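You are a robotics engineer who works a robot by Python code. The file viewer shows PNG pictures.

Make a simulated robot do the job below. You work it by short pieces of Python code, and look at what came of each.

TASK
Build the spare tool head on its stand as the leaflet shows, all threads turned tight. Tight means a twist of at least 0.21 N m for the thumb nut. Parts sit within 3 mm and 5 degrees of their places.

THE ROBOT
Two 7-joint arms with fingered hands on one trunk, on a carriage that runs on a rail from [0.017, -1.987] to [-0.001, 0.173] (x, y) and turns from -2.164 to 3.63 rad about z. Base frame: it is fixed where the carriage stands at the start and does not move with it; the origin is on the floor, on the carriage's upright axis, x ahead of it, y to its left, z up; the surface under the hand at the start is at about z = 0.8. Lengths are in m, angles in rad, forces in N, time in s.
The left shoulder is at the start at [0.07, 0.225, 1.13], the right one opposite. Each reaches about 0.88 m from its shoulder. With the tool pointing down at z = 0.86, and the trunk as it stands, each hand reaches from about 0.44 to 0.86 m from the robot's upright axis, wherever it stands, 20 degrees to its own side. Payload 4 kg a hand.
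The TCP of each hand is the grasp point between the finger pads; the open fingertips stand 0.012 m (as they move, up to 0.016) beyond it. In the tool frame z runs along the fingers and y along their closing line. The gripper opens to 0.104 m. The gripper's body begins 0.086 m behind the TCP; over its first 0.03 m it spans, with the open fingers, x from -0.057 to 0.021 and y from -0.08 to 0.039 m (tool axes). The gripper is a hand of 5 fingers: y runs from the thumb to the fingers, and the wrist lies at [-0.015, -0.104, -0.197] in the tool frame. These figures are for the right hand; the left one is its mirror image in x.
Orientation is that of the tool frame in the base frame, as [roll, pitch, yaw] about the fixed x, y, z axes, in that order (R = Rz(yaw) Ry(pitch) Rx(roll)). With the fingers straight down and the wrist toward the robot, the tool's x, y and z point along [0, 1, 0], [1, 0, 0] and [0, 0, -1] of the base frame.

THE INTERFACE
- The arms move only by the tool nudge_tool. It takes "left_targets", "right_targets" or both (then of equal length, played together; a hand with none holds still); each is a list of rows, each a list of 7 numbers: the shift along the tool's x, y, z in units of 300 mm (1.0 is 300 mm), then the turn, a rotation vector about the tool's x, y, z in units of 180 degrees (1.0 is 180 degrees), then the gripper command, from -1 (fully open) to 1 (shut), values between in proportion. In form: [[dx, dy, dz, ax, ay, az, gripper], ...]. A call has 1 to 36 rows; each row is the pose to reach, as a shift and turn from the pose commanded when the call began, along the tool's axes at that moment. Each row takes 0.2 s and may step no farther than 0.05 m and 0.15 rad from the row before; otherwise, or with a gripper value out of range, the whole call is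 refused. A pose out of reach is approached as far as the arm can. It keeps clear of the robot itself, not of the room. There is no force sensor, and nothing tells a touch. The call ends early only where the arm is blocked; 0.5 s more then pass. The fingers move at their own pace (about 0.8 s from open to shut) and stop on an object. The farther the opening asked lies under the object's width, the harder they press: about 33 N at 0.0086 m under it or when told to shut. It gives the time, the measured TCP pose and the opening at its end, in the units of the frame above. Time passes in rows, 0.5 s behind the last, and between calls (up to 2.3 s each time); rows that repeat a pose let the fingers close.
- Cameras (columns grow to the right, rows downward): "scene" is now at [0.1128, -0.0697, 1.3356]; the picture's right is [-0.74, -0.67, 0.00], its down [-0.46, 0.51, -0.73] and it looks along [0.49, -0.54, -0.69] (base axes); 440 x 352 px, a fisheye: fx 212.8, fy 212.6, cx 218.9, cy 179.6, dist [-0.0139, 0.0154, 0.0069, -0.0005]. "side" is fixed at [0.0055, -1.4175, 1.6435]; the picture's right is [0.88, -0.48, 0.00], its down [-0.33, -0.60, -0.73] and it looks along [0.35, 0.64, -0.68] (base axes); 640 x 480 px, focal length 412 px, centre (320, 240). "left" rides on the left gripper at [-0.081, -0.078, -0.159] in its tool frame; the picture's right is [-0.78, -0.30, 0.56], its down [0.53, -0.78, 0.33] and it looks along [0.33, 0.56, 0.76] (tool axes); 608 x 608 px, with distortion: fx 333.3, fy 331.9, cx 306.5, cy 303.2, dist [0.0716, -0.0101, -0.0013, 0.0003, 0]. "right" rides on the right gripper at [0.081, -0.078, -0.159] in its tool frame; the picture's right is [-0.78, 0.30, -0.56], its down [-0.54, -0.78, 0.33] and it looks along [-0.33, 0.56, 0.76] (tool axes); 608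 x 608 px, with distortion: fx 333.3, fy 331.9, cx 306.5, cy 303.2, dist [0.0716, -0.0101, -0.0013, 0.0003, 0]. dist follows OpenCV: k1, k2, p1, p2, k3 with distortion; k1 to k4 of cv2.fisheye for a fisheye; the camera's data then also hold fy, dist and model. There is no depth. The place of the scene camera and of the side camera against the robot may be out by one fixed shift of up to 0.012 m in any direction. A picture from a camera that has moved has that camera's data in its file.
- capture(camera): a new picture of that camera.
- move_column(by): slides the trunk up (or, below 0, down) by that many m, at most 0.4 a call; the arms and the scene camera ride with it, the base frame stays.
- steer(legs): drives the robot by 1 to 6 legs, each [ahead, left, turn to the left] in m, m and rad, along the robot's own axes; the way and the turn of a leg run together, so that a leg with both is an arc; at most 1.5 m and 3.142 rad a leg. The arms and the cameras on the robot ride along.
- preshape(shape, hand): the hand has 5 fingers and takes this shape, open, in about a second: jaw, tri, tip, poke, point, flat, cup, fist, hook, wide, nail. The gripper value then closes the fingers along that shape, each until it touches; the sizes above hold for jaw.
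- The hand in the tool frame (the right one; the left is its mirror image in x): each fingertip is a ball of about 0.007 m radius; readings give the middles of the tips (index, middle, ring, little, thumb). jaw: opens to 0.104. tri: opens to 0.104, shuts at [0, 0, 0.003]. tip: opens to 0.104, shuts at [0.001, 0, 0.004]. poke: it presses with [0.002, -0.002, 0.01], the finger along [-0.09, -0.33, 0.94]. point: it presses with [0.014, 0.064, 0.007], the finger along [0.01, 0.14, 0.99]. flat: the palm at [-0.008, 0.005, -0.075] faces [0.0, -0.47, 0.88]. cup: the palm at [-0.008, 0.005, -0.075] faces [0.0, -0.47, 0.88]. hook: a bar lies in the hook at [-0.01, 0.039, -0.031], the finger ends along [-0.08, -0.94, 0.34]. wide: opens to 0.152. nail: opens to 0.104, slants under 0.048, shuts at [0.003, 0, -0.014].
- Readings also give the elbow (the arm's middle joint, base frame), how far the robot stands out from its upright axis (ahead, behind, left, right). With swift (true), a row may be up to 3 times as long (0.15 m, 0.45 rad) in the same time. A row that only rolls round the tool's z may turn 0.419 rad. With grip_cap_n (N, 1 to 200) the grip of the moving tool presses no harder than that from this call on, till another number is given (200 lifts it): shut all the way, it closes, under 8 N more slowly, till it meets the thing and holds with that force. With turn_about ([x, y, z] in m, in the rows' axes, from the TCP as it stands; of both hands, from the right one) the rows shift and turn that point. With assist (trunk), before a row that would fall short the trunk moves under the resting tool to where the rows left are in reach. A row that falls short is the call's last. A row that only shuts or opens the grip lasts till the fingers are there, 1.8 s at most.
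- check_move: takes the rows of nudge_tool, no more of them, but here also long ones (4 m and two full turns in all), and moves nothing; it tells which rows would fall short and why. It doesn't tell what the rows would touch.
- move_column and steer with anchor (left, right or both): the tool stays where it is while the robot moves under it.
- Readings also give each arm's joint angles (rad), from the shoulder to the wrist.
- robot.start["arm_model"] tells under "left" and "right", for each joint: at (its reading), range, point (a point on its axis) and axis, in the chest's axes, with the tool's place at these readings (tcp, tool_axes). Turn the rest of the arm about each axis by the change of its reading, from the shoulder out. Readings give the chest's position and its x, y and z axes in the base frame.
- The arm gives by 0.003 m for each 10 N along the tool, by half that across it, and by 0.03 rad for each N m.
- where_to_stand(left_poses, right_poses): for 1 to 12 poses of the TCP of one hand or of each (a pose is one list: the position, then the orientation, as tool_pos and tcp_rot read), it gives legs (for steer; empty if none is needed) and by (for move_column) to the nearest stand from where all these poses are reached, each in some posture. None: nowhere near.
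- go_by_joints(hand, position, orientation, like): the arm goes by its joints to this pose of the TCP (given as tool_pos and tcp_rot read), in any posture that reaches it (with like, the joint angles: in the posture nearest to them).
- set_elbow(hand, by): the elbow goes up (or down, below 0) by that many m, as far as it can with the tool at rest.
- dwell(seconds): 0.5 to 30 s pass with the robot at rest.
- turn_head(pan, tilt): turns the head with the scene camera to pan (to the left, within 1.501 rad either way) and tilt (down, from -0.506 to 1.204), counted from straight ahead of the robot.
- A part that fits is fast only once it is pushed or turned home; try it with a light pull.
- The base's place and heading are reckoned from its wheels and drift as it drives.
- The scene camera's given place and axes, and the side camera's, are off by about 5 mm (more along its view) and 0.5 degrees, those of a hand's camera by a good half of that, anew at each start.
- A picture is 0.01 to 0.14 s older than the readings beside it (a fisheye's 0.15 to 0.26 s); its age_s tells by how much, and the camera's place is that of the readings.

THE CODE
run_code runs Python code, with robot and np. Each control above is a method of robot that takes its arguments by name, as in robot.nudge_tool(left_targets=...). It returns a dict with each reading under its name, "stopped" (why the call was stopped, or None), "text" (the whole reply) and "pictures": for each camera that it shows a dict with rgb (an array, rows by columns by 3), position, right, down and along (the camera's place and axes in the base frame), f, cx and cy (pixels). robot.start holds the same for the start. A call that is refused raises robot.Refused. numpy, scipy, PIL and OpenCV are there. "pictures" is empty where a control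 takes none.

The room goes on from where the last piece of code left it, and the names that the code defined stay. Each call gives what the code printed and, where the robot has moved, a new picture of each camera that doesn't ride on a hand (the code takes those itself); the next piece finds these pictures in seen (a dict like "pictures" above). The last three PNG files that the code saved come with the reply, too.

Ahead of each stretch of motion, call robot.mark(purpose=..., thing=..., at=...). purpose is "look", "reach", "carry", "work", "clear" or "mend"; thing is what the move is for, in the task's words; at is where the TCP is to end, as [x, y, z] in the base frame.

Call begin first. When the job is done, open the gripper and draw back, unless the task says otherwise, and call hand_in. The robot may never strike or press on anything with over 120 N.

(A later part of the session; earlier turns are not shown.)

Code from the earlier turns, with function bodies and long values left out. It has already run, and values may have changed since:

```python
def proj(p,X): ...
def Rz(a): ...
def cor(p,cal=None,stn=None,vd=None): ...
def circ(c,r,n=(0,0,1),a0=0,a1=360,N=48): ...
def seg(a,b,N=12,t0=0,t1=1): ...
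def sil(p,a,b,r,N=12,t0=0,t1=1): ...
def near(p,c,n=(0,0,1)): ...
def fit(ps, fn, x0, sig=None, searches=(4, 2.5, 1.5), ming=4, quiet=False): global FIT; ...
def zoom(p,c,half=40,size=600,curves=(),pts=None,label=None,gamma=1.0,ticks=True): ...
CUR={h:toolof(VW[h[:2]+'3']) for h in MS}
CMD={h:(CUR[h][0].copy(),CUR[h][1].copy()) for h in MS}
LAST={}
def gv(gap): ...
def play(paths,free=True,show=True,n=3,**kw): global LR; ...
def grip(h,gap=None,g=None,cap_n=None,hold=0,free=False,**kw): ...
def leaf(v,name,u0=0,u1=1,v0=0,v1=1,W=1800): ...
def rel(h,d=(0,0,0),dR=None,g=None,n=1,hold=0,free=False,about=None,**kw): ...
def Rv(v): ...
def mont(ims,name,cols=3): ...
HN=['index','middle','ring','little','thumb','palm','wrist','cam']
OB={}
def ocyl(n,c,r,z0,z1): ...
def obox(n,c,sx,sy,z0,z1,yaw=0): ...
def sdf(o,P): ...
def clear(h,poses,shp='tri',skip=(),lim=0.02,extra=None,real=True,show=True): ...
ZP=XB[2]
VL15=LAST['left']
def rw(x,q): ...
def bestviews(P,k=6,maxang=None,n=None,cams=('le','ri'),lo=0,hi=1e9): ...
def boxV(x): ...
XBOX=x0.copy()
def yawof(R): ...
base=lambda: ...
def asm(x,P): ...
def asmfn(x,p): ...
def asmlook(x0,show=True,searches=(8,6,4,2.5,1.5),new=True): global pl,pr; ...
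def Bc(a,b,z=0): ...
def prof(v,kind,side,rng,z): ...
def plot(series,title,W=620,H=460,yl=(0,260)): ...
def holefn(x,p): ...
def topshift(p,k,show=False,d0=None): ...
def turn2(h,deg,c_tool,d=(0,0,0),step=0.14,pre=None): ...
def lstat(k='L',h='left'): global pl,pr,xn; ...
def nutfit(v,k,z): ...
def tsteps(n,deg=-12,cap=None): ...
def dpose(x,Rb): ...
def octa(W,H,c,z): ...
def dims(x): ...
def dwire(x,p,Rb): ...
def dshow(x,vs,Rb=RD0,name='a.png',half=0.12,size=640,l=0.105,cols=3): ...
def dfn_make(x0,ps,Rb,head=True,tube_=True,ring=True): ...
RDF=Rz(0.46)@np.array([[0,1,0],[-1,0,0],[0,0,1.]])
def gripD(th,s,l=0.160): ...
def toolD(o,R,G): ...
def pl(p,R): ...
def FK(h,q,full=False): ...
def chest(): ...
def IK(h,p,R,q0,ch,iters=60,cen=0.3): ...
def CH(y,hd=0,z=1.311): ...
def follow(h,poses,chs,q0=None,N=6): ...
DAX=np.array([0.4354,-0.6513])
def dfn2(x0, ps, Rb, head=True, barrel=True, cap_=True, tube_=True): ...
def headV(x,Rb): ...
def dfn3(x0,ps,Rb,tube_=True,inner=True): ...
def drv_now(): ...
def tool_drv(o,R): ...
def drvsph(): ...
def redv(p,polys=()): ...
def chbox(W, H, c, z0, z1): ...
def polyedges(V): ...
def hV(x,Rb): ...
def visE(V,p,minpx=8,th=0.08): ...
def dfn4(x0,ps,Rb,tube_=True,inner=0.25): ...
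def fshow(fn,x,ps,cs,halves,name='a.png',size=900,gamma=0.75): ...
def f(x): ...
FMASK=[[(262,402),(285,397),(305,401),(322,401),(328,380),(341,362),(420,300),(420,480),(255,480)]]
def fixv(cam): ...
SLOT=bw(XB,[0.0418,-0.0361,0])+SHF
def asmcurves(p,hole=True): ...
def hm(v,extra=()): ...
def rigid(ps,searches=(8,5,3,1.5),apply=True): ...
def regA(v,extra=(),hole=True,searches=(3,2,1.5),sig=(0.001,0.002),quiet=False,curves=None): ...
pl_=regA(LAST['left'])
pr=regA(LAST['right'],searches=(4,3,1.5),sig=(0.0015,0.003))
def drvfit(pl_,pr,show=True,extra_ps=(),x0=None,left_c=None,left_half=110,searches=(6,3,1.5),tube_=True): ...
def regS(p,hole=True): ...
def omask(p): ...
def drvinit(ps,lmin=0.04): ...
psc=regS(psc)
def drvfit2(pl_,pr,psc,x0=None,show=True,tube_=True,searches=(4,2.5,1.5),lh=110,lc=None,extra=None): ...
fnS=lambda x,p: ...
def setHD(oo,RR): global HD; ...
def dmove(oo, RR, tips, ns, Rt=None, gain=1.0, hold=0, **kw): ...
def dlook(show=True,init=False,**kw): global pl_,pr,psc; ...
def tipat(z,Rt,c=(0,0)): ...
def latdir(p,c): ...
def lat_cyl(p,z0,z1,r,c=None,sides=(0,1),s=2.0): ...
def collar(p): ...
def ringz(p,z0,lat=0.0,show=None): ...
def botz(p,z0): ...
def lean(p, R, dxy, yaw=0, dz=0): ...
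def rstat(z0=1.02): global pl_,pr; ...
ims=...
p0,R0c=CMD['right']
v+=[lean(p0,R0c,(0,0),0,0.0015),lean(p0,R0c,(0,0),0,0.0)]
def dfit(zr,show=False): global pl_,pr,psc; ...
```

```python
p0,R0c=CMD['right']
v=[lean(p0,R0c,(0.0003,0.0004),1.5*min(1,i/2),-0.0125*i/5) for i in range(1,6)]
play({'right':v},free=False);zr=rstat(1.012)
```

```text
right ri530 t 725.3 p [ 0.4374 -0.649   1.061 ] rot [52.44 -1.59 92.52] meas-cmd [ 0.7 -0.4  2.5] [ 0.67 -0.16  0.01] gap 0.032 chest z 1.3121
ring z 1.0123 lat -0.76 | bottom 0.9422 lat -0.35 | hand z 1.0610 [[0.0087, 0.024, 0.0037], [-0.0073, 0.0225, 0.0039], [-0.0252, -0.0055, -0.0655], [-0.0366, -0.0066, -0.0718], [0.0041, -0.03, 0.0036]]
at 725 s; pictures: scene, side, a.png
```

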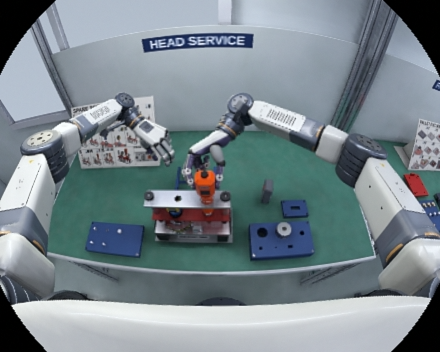

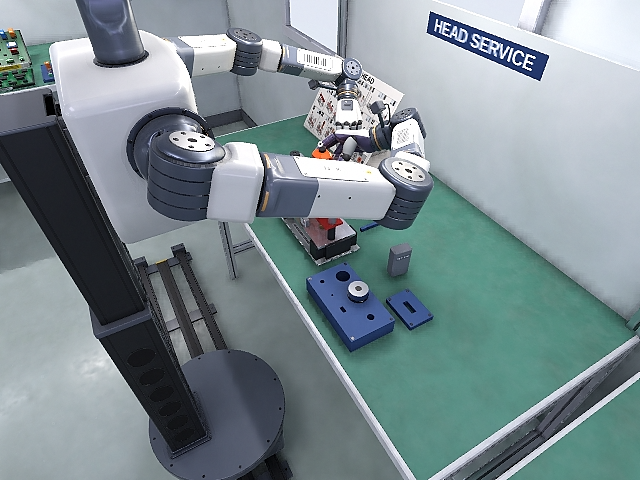

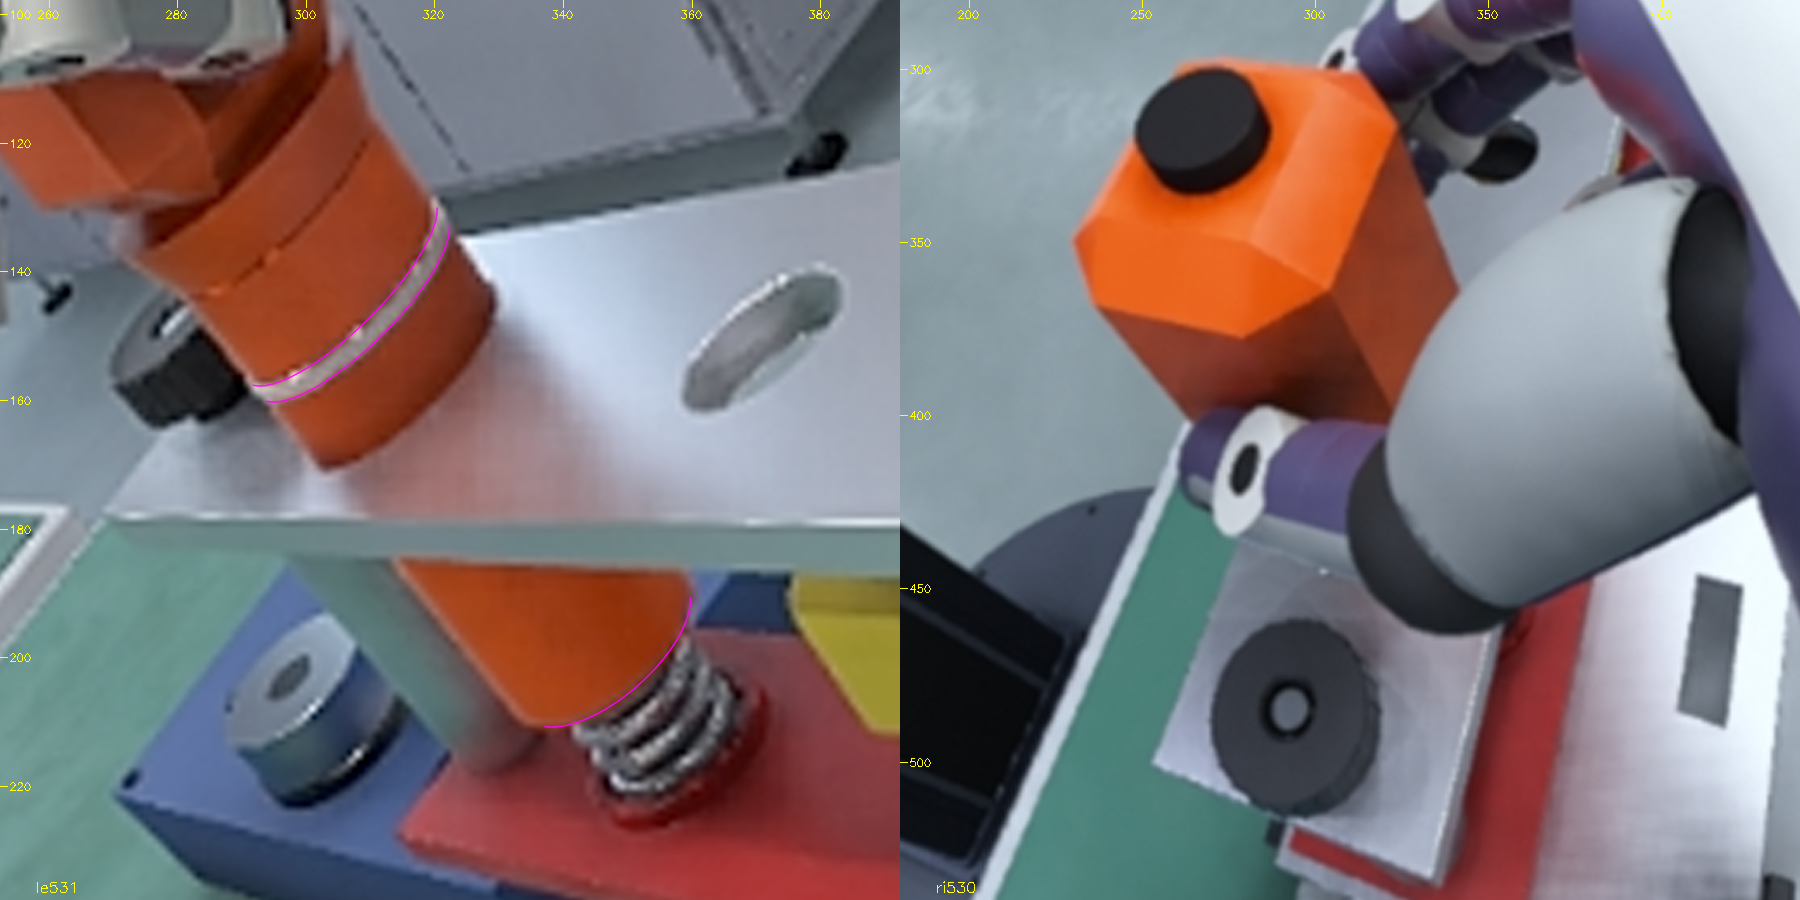

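```python
rel('right',(0,0,-0.009),n=3,hold=1);zr=rstat(1.012)
```

```text
right ri532 t 726.2 p [ 0.4392 -0.6495  1.0589] rot [52.52 -2.13 92.72] meas-cmd [ 2.5 -1.   9.4] [ 1.21 -0.05  0.21] gap 0.0322 chest z 1.313
ring z 1.0118 lat -1.10 | bottom 0.9418 lat -0.67 | hand z 1.0589 [[0.0097, 0.0235, 0.0038], [-0.0069, 0.0227, 0.0027], [-0.0252, -0.0055, -0.0655], [-0.0366, -0.0066, -0.0718], [0.0068, -0.0302, 0.0035]]
at 726 s; pictures: scene, side, a.png
```

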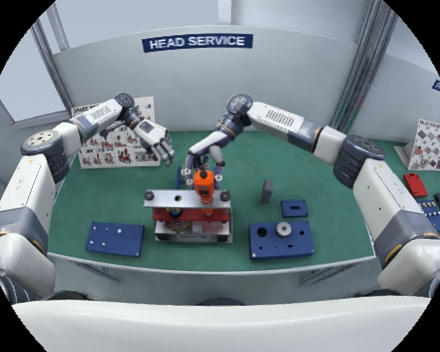

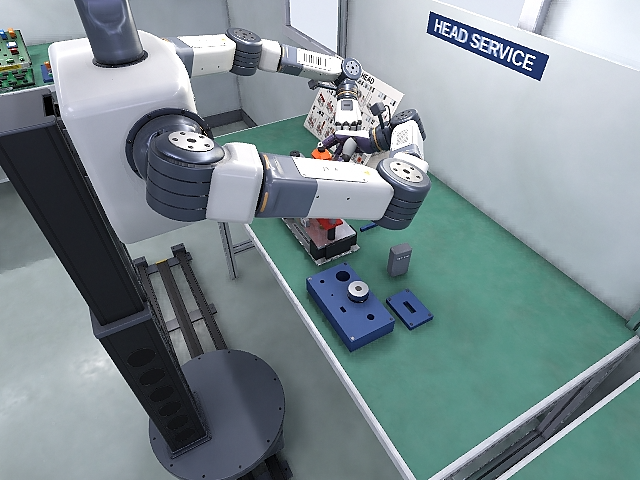

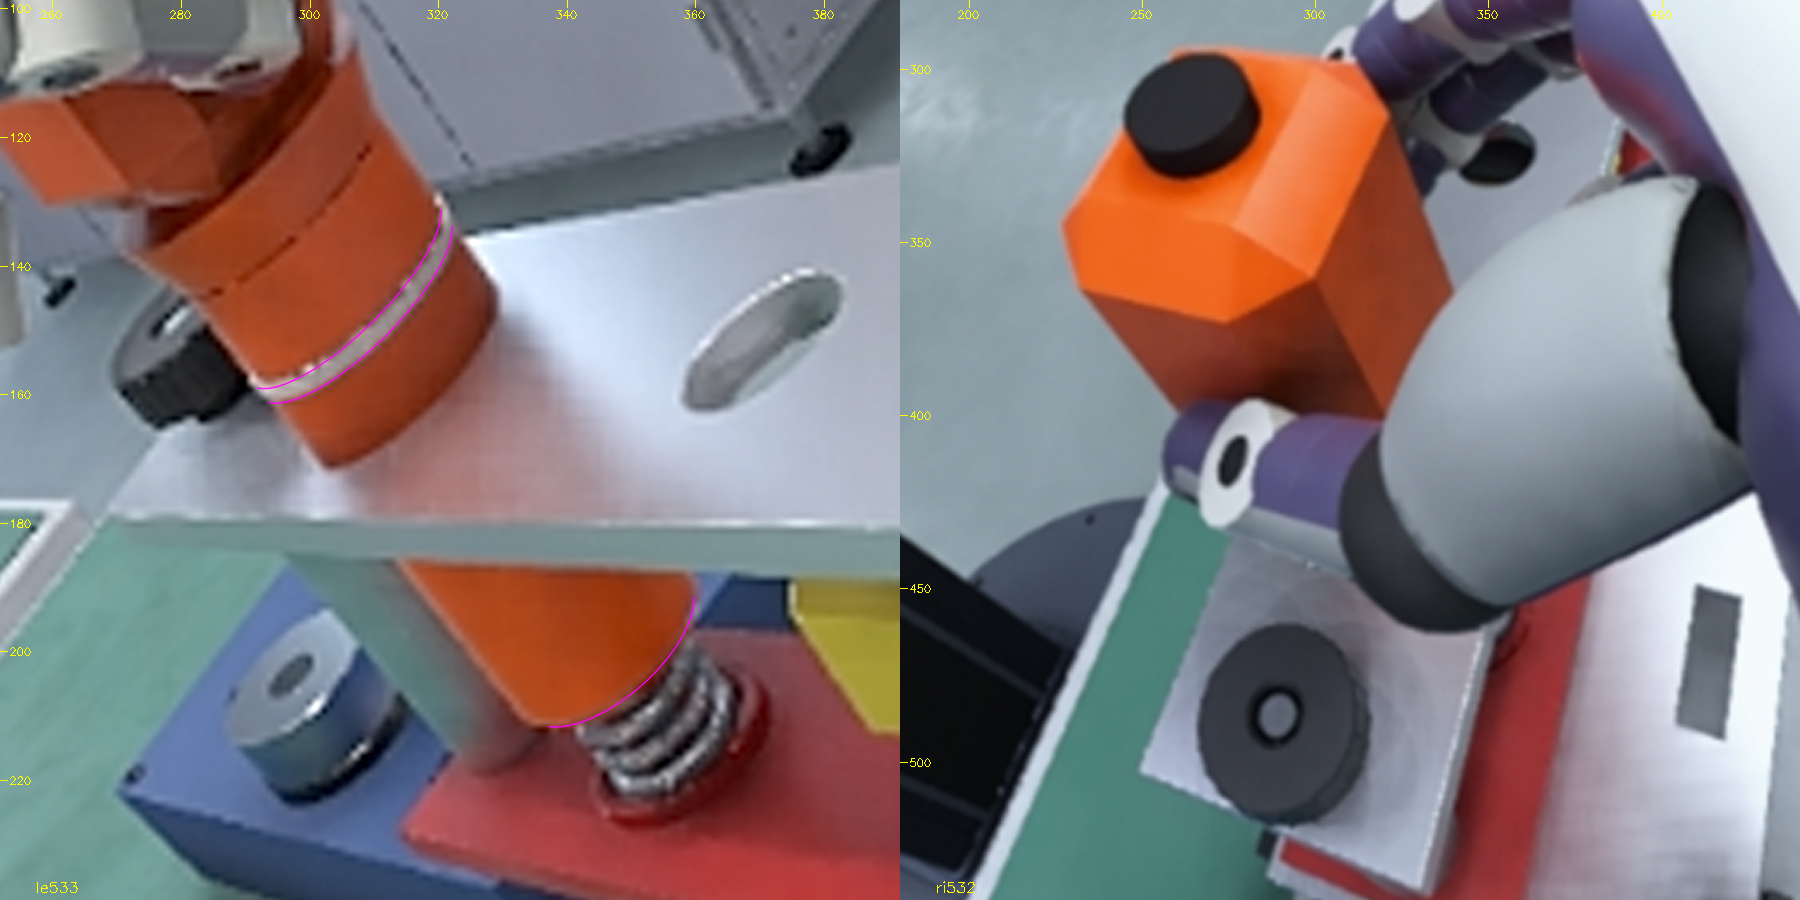

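```python
rel('right',(0,0,0.0155),n=4);zr=rstat(1.013);oo,RR=dfit(zr)
```

```text
right ri534 t 727.5 p [ 0.4369 -0.65    1.0639] rot [52.33 -1.03 92.62] meas-cmd [ 0.1 -1.4 -1. ] [ 0.12 -0.29  0.11] gap 0.0308 chest z 1.3115
ring z 1.0139 lat -1.00 | bottom 0.9434 lat -0.08 | hand z 1.0639 [[0.0084, 0.0255, 0.004], [-0.0096, 0.0243, 0.0041], [-0.0252, -0.0055, -0.0655], [-0.0366, -0.0066, -0.0718], [0.0022, -0.0301, 0.0024]]
sc536 VD [-0.3 -0.3  0.7  0.6 -0.3 -0.8] inl 103/128 med 0.21
tip [ 0.4345 -0.653   0.9045] off hole: tip [-0.4 -0.7] barrel end [-0.7 -0.6] at plate [-1.1 -0.4] rot err [-0.2  -0.44  0.14] rcam [ 1.  -0.2  0.6] inl 285/393 med 0.21
tip [ 0.4345 -0.653   0.9045] off hole: tip [-0.4 -0.7] barrel end [-0.7 -0.6] at plate [-1.1 -0.4] rot err [-0.2  -0.44  0.16] rcam [ 1.  -0.2  0.6] inl 284/393 med 0.21
tip [ 0.4344 -0.653   0.9045] off hole: tip [-0.5 -0.7] barrel end [-0.7 -0.6] at plate [-1.1 -0.4] rot err [-0.2  -0.43  0.15] rcam [ 1.  -0.2  0.6] inl 284/393 med 0.22
tip [ 0.4345 -0.653   0.9045] off hole: tip [-0.4 -0.7] barrel end [-0.7 -0.6] at plate [-1.1 -0.4] rot err [-0.2  -0.44  0.16] rcam [ 1.  -0.2  0.6] inl 281/393 med 0.21
at 728 s; pictures: scene, side, a.png
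```

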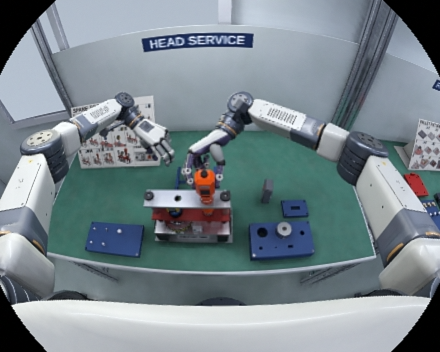

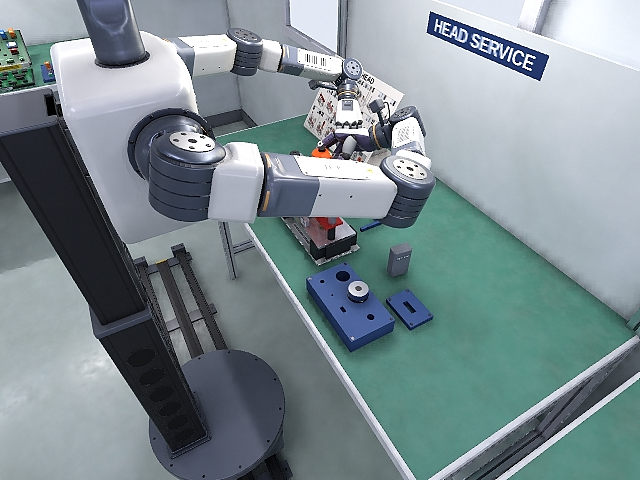

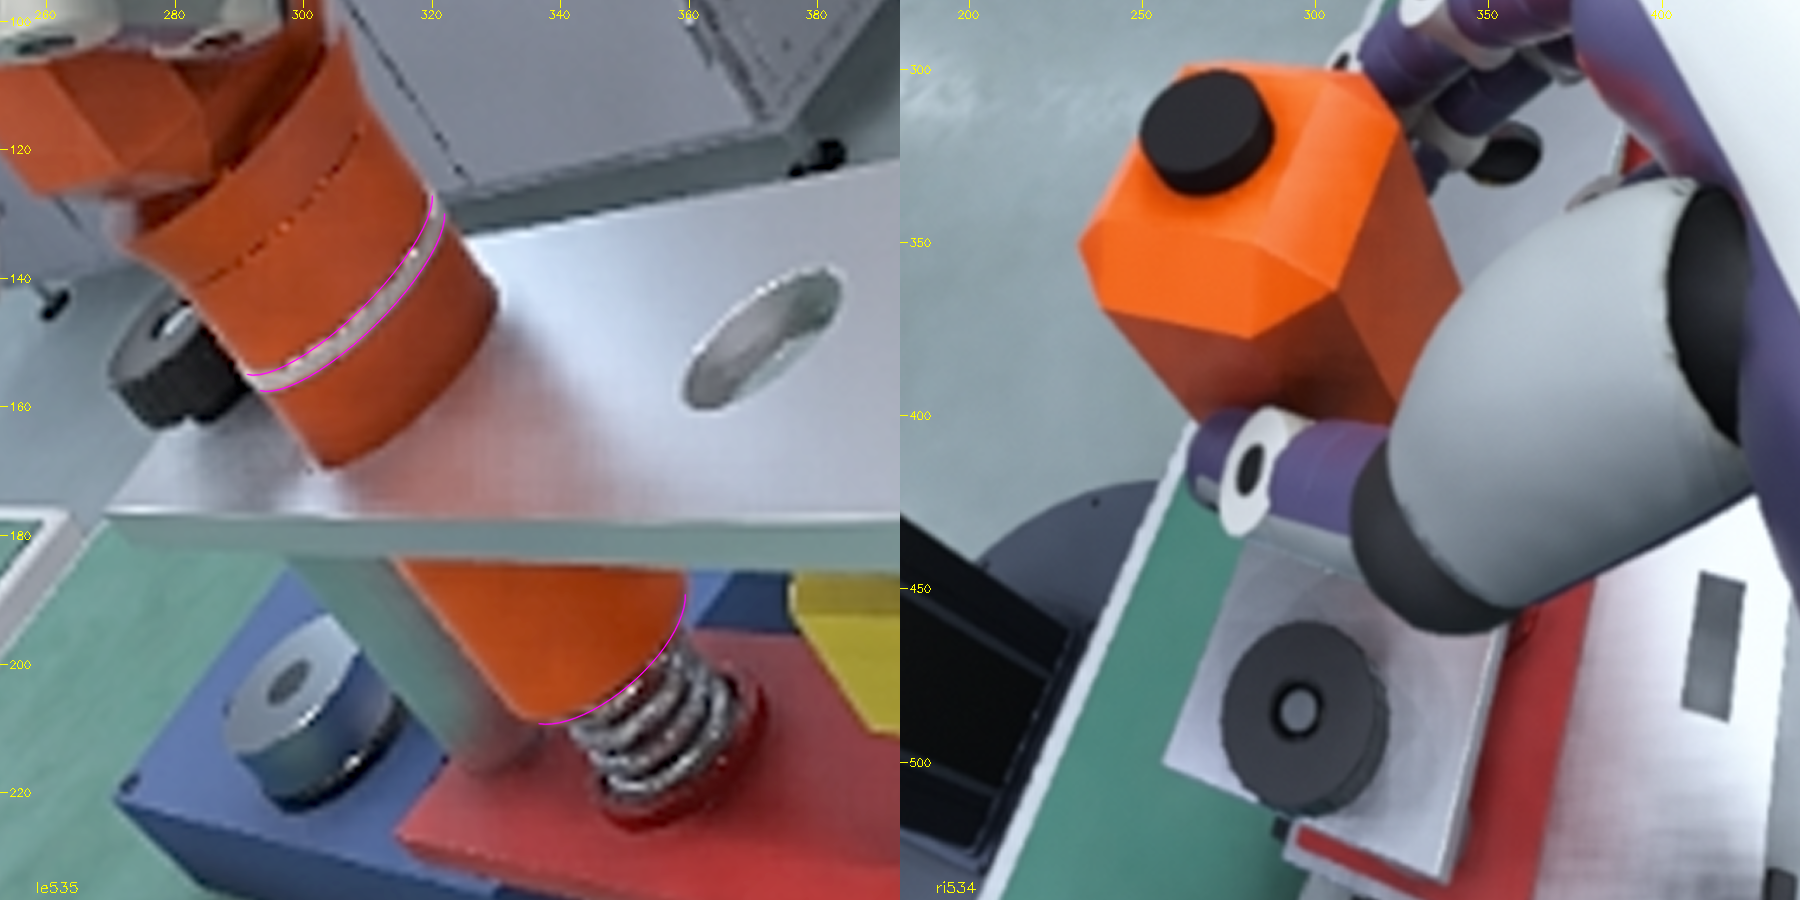

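```python
p=cor('le507');o7=np.array([0.4447,-0.6491,1.0388]);a7=Rv(np.radians([-1.28,-3.26,0]))[:,2];n_=near(p,o7,a7);w,u=latdir(p,o7)
def fn7(x,q):
    o=o7+w*x[0];A=lambda l:o+a7*l
    return [circ(A(x[1]),x[2],a7,n_-70,n_+70,12)]+sil(q,A(x[1]+0.002),A(x[1]+0.02),x[2],10)+[circ(A(x[3]),x[5]-x[4],a7,n_-70,n_+70,20)]+sil(q,A(x[3]+0.004),A(x[3]+0.04),x[5],14)+[circ(A(x[3]+x[4]),x[5],a7,n_-60,n_+60,14)]
x7=fit([p],fn7,[0,0,0.008,0.035,0.0015,0.0175],[0.001,0.002,0.0005,0.002,0.0007,0.0005],searches=(1.5,1.0),ming=2);print('l1',(x7[3]-x7[1])*1000,'chamfer',x7[4]*1000,'r',x7[2]*1000,x7[5]*1000)
ims=[zoom(p,(262,104),half=36,size=900,curves=fn7(x7,p),gamma=0.8),zoom(p,(262,104),half=36,size=900,gamma=0.8)]
for v in ('le531','le535'): ims.append(zoom(cor(v),(350,208),half=24,size=900,gamma=0.7))
mont(ims,'a.png',2)
```

```text
fit [ 0.0001 -0.0007  0.0081  0.0354  0.0015  0.0175] sd [0.11 0.22 0.18 0.17 0.5  0.13] inl 64/94 med 0.10
l1 36.10429868544824 chamfer 1.4742408441380301 r 8.08668788977176 17.50736901236372
at 728 s; pictures: a.png
```

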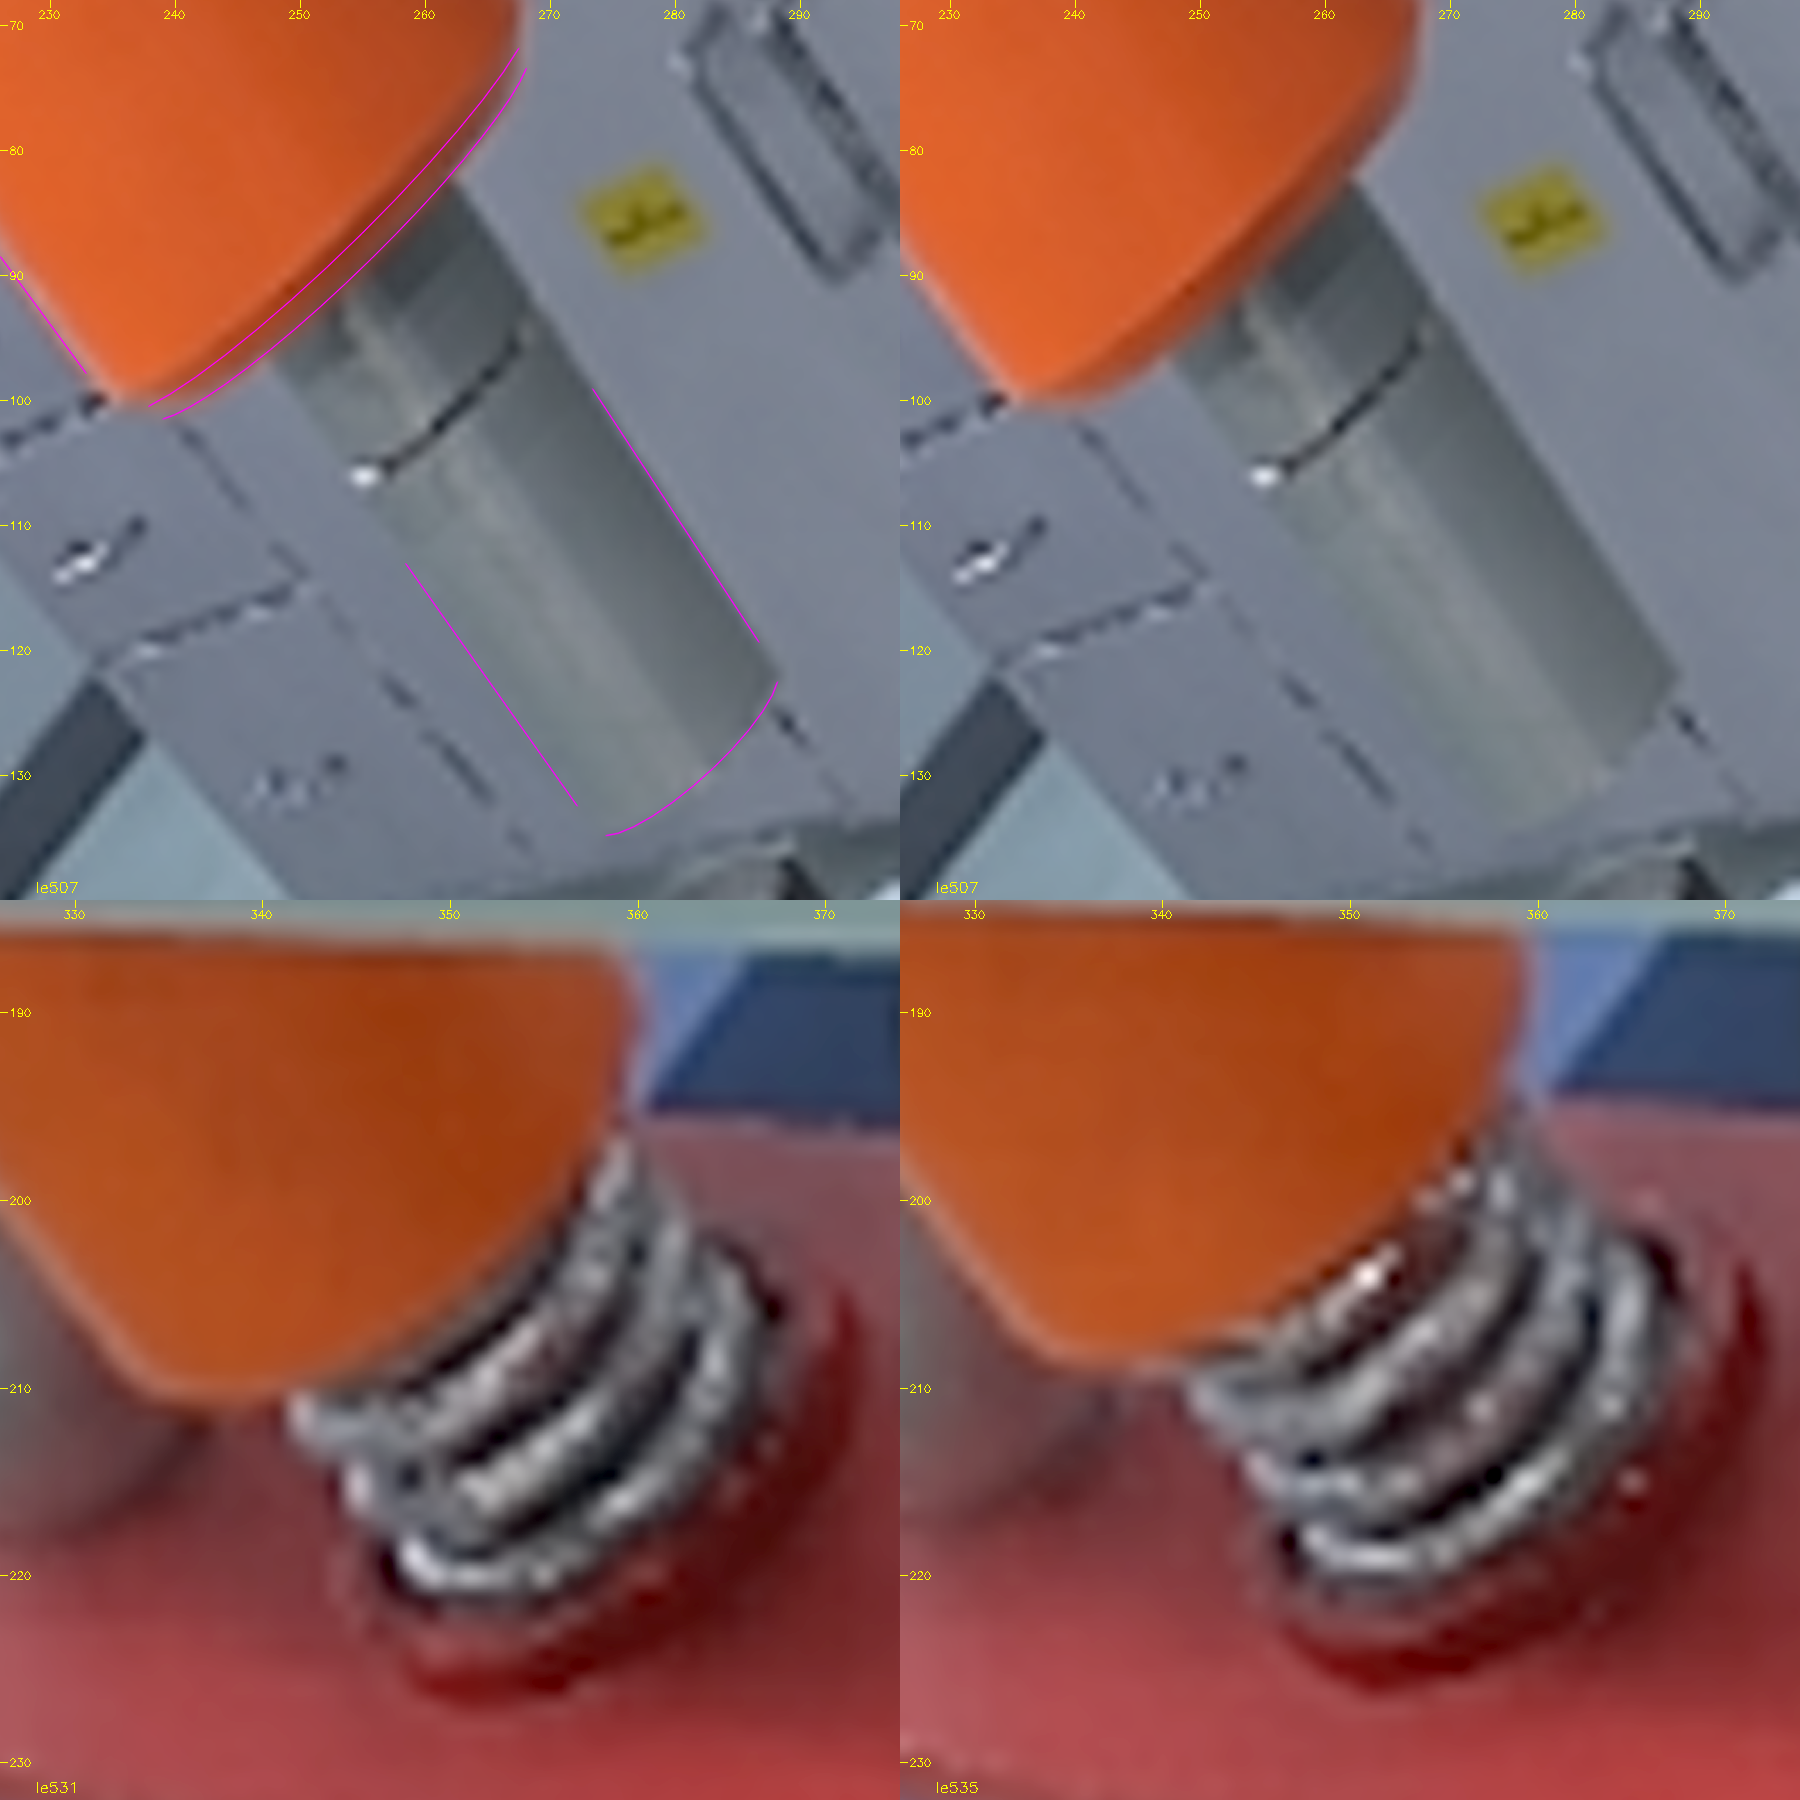

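```python
ocyl('drvB',[0.435,-0.652],0.021,0.94,1.04);obox('drvH',[0.435,-0.652],0.044,0.046,1.037,1.108,0.46);ocyl('drvC',[0.435,-0.652],0.009,1.10,1.116)
print(XBOX)
# box frame: origin top centre, x along width, y = button side, z up
RB0=Rz(np.degrees(XBOX[3]));RBF=Rz(-90+0.45);oB0=XBOX[:3].copy();oBF=np.r_[SLOT[:2],ZP+0.0925]
def gripB(th,s,dep=0.016):
    t=np.radians(th);z=np.array([0,-np.sin(t),-np.cos(t)]);y=np.array([s,0,0.]);R=np.stack([np.cross(y,z),y,z],1);return np.array([0,0,-dep])-z*0.003,R
def armclear(h,P,names=('drvH','drvC','drvB','top','nutRon','nutLon','box','leaflet2','leaflet3')):
    S=np.r_[seg(P[1],P[3],10),seg(P[3],P[5],12),seg(P[5],P[6],3)];d={n:float(sdf(OB[n],S).min()-0.05) for n in names};n=min(d,key=d.get);return n,round(d[n],3)
for th in (15,22,30):
  G=gripB(th,-1);pk=toolD(oB0,RB0,G);f0=toolD(oBF,RBF,G)
  print(th,pk[0].round(3),yawof(pk[1]) if 0 else '',{n:round(v[0]*1000) for n,v in clear('right',[(f0[0],f0[1],gv(0.07))],show=False,lim=0.03).items()},{n:round(v[0]*1000) for n,v in clear('right',[(pk[0],pk[1],gv(0.07))],show=False,lim=0.03).items()})
  for y,hd,z in [(-0.697,0,1.311),(-0.697,0,1.2),(-0.697,0,1.42),(-0.6,0,1.311),(-0.8,0,1.311),(-0.697,20,1.311),(-0.8,30,1.311)]:
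    ch=CH(y,hd,z);o=follow('right',[CUR['right'],pk],[chest(),ch]);q,e,m,P=IK('right',*pk,o[0][0],ch);o2=follow('right',[CUR['right'],f0],[chest(),ch])
    print('   ',y,hd,z,o[0],armclear('right',P),'| put',o2[0][1:3])
```

```text
[ 0.5504 -0.8575  0.8999 -0.1204  0.0517  0.0298  0.0925  0.004 ]
15 [ 0.55  -0.857  0.887]  {'red': 19, 'cube': 23, 'top': 19, 'drvB': 29, 'drvH': 26} {'box': 9}
    -0.697 0 1.311 (array([ 1.28,  0.08, -1.9 ,  0.57,  1.9 , -1.8 , -2.44]), 0.0001, 0.06, array([ 0.4 , -0.93,  1.21])) ('box', 0.094) | put (0.0, 0.56)
    -0.697 0 1.2 (array([ 1.52,  0.21, -1.96,  0.89,  2.08, -1.86, -2.28]), 0.0001, 0.05, array([ 0.41, -0.97,  1.18])) ('box', 0.094) | put (0.0, 0.56)
    -0.697 0 1.42 (array([ 1.08, -0.01, -1.78,  0.35,  1.71, -1.69, -2.56]), 0.0315, 0.01, array([ 0.37, -0.9 ,  1.26])) ('box', 0.105) | put (0.0, 0.57)
    -0.6 0 1.311 (array([ 1.3 ,  0.28, -1.93,  0.68,  1.87, -1.78, -2.54]), 0.0001, 0.09, array([ 0.39, -0.9 ,  1.22])) ('box', 0.094) | put (0.0, 0.55)
    -0.8 0 1.311 (array([ 1.2 , -0.31, -1.78,  0.04,  1.76, -1.88, -2.55]), 0.0144, 0.01, array([ 0.37, -0.9 ,  1.19])) ('box', 0.097) | put (0.0, 0.4)
    -0.697 20 1.311 (array([ 1.28,  0.73, -1.83,  1.17,  1.92, -1.65, -2.19]), 0.0, 0.2, array([ 0.46, -1.  ,  1.23])) ('box', 0.094) | put (0.0, 0.6)
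    -0.8 30 1.311 (array([ 1.22,  0.78, -1.74,  1.24,  1.94, -1.61, -2.02]), 0.0, 0.24, array([ 0.5 , -1.04,  1.22])) ('box', 0.094) | put (0.0, 0.62)
22 [ 0.55  -0.856  0.887]  {'red': 20, 'cube': 24, 'top': 25, 'drvB': 29, 'drvH': 29} {'box': 9}
    -0.697 0 1.311 (array([ 1.24, -0.04, -1.89,  0.39,  1.8 , -1.88, -2.45]), 0.0155, 0.01, array([ 0.39, -0.89,  1.19])) ('box', 0.093) | put (0.0, 0.55)
    -0.697 0 1.2 (array([ 1.52,  0.13, -2.02,  0.81,  2.07, -1.91, -2.25]), 0.0037, 0.01, array([ 0.41, -0.95,  1.17])) ('box', 0.093) | put (0.0, 0.54)
    -0.697 0 1.42 (array([ 1.04, -0.18, -1.85,  0.05,  1.69, -1.75, -2.62]), 0.0386, 0.01, array([ 0.36, -0.84,  1.25])) ('box', 0.107) | put (0.0, 0.5)
    -0.6 0 1.311 (array([ 1.29,  0.2 , -1.97,  0.6 ,  1.84, -1.82, -2.5 ]), 0.0001, 0.03, array([ 0.39, -0.87,  1.21])) ('box', 0.093) | put (0.0, 0.54)
    -0.8 0 1.311 (array([ 1.23, -0.2 , -1.82,  0.35,  1.8 , -1.89, -2.32]), 0.0286, 0.01, array([ 0.38, -0.94,  1.2 ])) ('box', 0.099) | put (0.0, 0.34)
    -0.697 20 1.311 (array([ 1.3 ,  0.65, -1.91,  1.1 ,  1.92, -1.69, -2.13]), 0.0, 0.16, array([ 0.47, -0.97,  1.23])) ('box', 0.093) | put (0.0, 0.58)
    -0.8 30 1.311 (array([ 1.25,  0.7 , -1.82,  1.16,  1.96, -1.66, -1.96]), 0.0, 0.21, array([ 0.5 , -1.01,  1.22])) ('box', 0.093) | put (0.0, 0.61)
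30 [ 0.551 -0.856  0.886]  {'red': 21, 'cube': 25, 'drvB': 29} {'box': 9}
    -0.697 0 1.311 (array([ 1.16, -0.24, -1.94,  0.04,  1.69, -1.96, -2.56]), 0.0462, 0.01, array([ 0.37, -0.82,  1.18])) ('drvH', 0.072) | put (0.0, 0.53)
    -0.697 0 1.2 (array([ 1.5 ,  0.03, -2.12,  0.7 ,  2.08, -1.97, -2.23]), 0.0304, 0.01, array([ 0.41, -0.91,  1.17])) ('box', 0.092) | put (0.0, 0.52)
    -0.697 0 1.42 (array([ 1.04, -0.22, -1.93,  0.04,  1.68, -1.8 , -2.53]), 0.0523, 0.01, array([ 0.35, -0.83,  1.25])) ('drvH', 0.09) | put (0.0, 0.38)
    -0.6 0 1.311 (array([ 1.25,  0.09, -2.  ,  0.44,  1.76, -1.89, -2.48]), 0.0219, 0.01, array([ 0.39, -0.84,  1.19])) ('box', 0.092) | put (0.0, 0.52)
    -0.8 0 1.311 (array([ 1.19, -0.38, -1.94,  0.04,  1.78, -1.98, -2.39]), 0.0421, 0.01, array([ 0.36, -0.88,  1.19])) ('box', 0.103) | put (0.0, 0.25)
    -0.697 20 1.311 (array([ 1.31,  0.56, -1.99,  1.02,  1.94, -1.75, -2.07]), 0.0, 0.12, array([ 0.47, -0.94,  1.23])) ('box', 0.092) | put (0.0, 0.56)
    -0.8 30 1.311 (array([ 1.27,  0.61, -1.91,  1.05,  1.98, -1.73, -1.92]), 0.0, 0.16, array([ 0.51, -0.98,  1.22])) ('box', 0.092) | put (0.0, 0.59)
at 728 s; pictures: none, as the robot has not moved
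```

```python
rel('right',(0.0004,0.0003,-0.0032),n=2)
robot.mark(purpose="clear",thing="driver",at=[0.50,-0.66,1.11])
grip('right',gap=0.074,cap_n=12)
zr=rstat(1.012); print(HN)
```

```text
right ri537 t 728.6 p [ 0.4369 -0.6488  1.0625] rot [52.37 -1.15 92.57] meas-cmd [-0.3 -0.5  0.8] [ 0.23 -0.25  0.06] gap 0.0308 chest z 1.3117
right ri538 t 730.0 p [ 0.4366 -0.6478  1.0616] rot [52.37 -1.   92.58] meas-cmd [-0.6  0.4 -0.1] [ 0.08 -0.25  0.07] gap 0.0734 chest z 1.3117
 tips [[0.0089, 0.044, 0.0037], [-0.0086, 0.0457, 0.0041], [-0.0249, -0.0066, -0.0562], [-0.036, -0.0076, -0.0623], [-0.0003, -0.0461, 0.0029]]
ring z 1.0123 lat -0.25 | bottom 0.9421 lat -0.30 | hand z 1.0616 [[0.0089, 0.044, 0.0037], [-0.0086, 0.0457, 0.0041], [-0.0249, -0.0066, -0.0562], [-0.036, -0.0076, -0.0623], [-0.0003, -0.0461, 0.0029]]
['index', 'middle', 'ring', 'little', 'thumb', 'palm', 'wrist', 'cam']
at 730 s; pictures: scene, side, a.png
```

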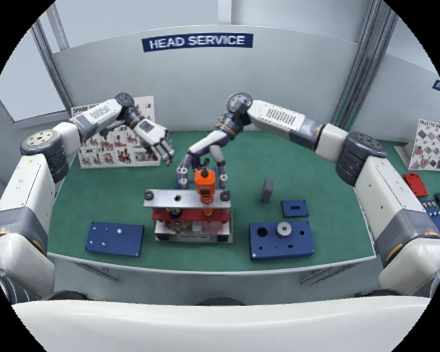

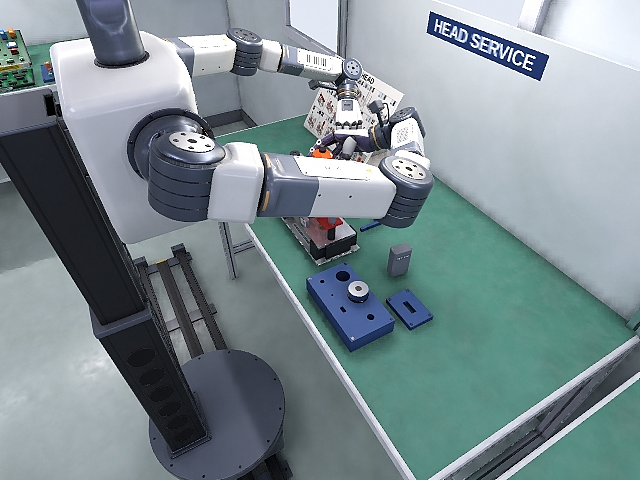

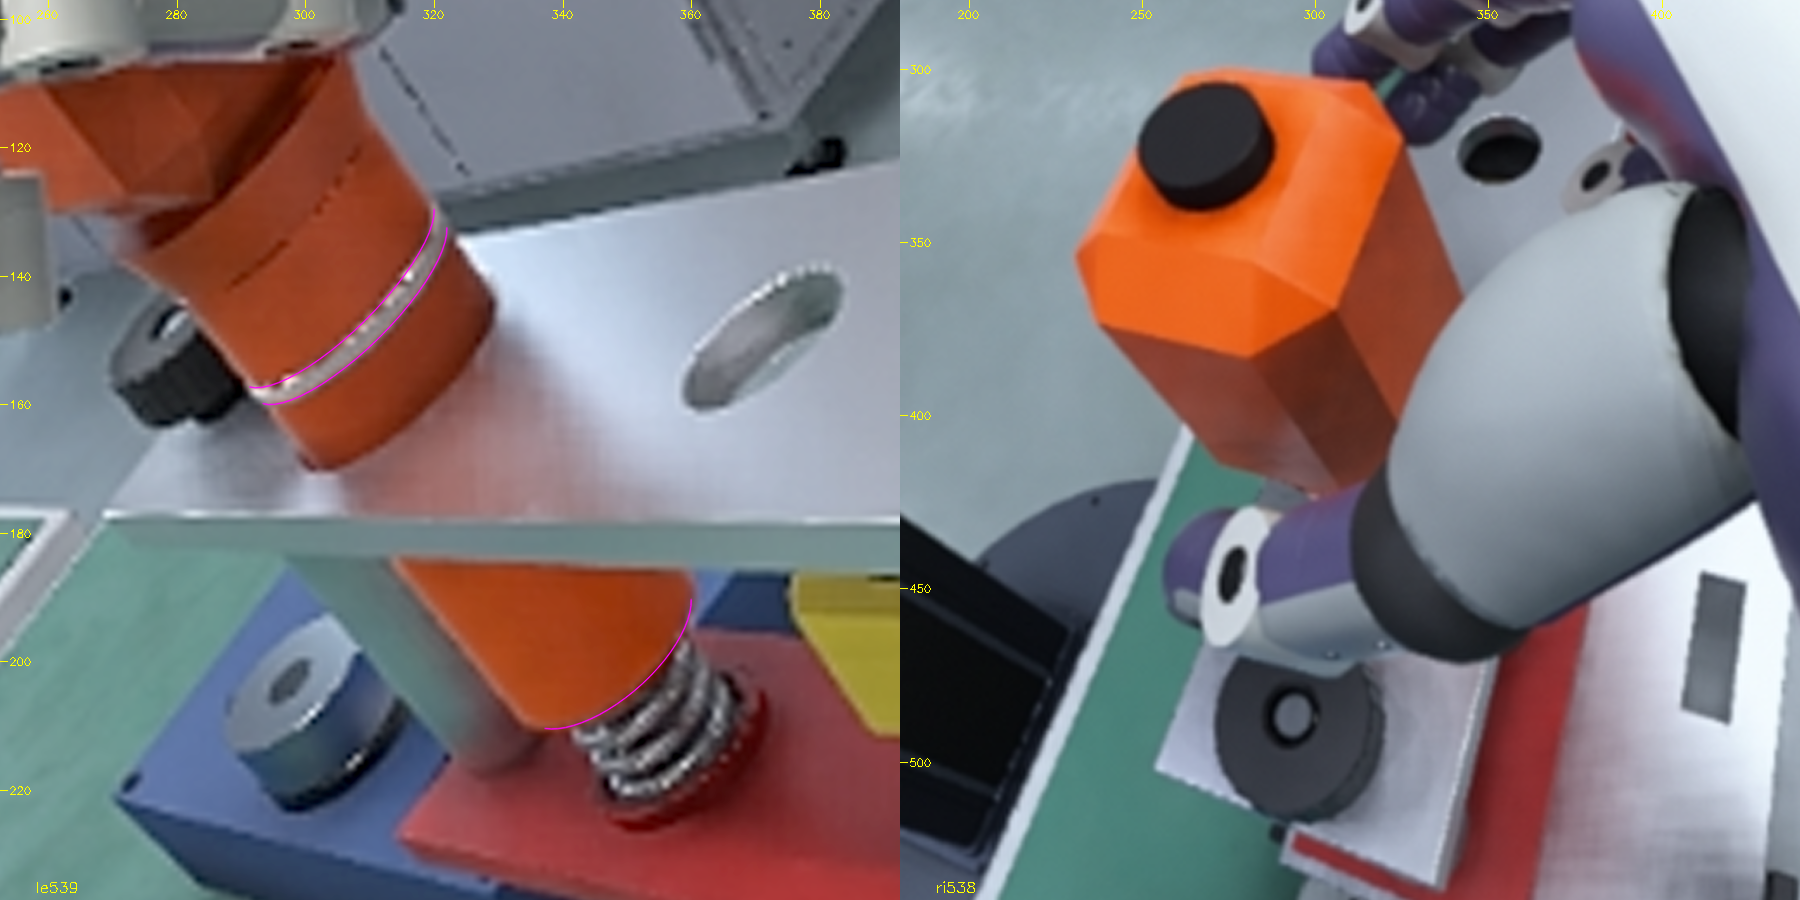

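```python
FM0=FMASK;FMASK=[[(255,428),(285,424),(320,420),(326,380),(341,362),(420,300),(420,480),(255,480)]]
oo,RR=dfit(1.0123);XDRV=(oo.copy(),RR.copy());FMASK=FM0
cB=oB0-[0,0,0.05];bv=bestviews(cB,30,lo=100);ims=[];sel=[]
for v in bv:
    p=cor(v);u=proj(p,boxV(XBOX));m=hm(v)['mask'];ui=np.clip(u.round().astype(int),0,607)
    if m[ui[:,1],ui[:,0]].mean()<0.1 and (u>0).all() and (u<607).all(): sel.append(v)
print(sel)
for v in sel[:9]:
    p=cor(v);L=np.linalg.norm(p['position']-cB);V=boxV(XBOX);ims.append(zoom(p,cB,half=0.065*333/L,size=620,gamma=0.75,curves=[np.array([V[i],V[j]]) for i,j,n,s in visE(V,p,minpx=1)]))
mont(ims,'a.png',3)
```

```text
sc540 VD [-0.3 -0.4  0.9  0.7 -0.3 -0.6] inl 101/128 med 0.20
tip [ 0.434  -0.6528  0.9027] off hole: tip [-0.9 -0.5] barrel end [-0.8 -0.7] at plate [-0.7 -1.1] rot err [ 0.35  0.12 -0.69] rcam [0.9 0.1 0.6] inl 286/396 med 0.19
tip [ 0.434  -0.6527  0.9028] off hole: tip [-0.9 -0.5] barrel end [-0.8 -0.7] at plate [-0.7 -1. ] rot err [ 0.34  0.15 -0.67] rcam [0.8 0.1 0.5] inl 285/394 med 0.19
tip [ 0.4341 -0.6528  0.9026] off hole: tip [-0.8 -0.6] barrel end [-0.8 -0.7] at plate [-0.7 -1.1] rot err [ 0.3   0.1  -0.68] rcam [1.  0.  0.6] inl 286/394 med 0.18
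tip [ 0.4341 -0.6527  0.9027] off hole: tip [-0.9 -0.5] barrel end [-0.8 -0.7] at plate [-0.7 -1. ] rot err [ 0.33  0.12 -0.68] rcam [0.9 0.  0.6] inl 286/394 med 0.19
['le493', 'ri180', 'le184', 'le136', 'le245', 'le181', 'le295', 'le291', 'le264', 'le179', 'le128']
at 730 s; pictures: a.png
```

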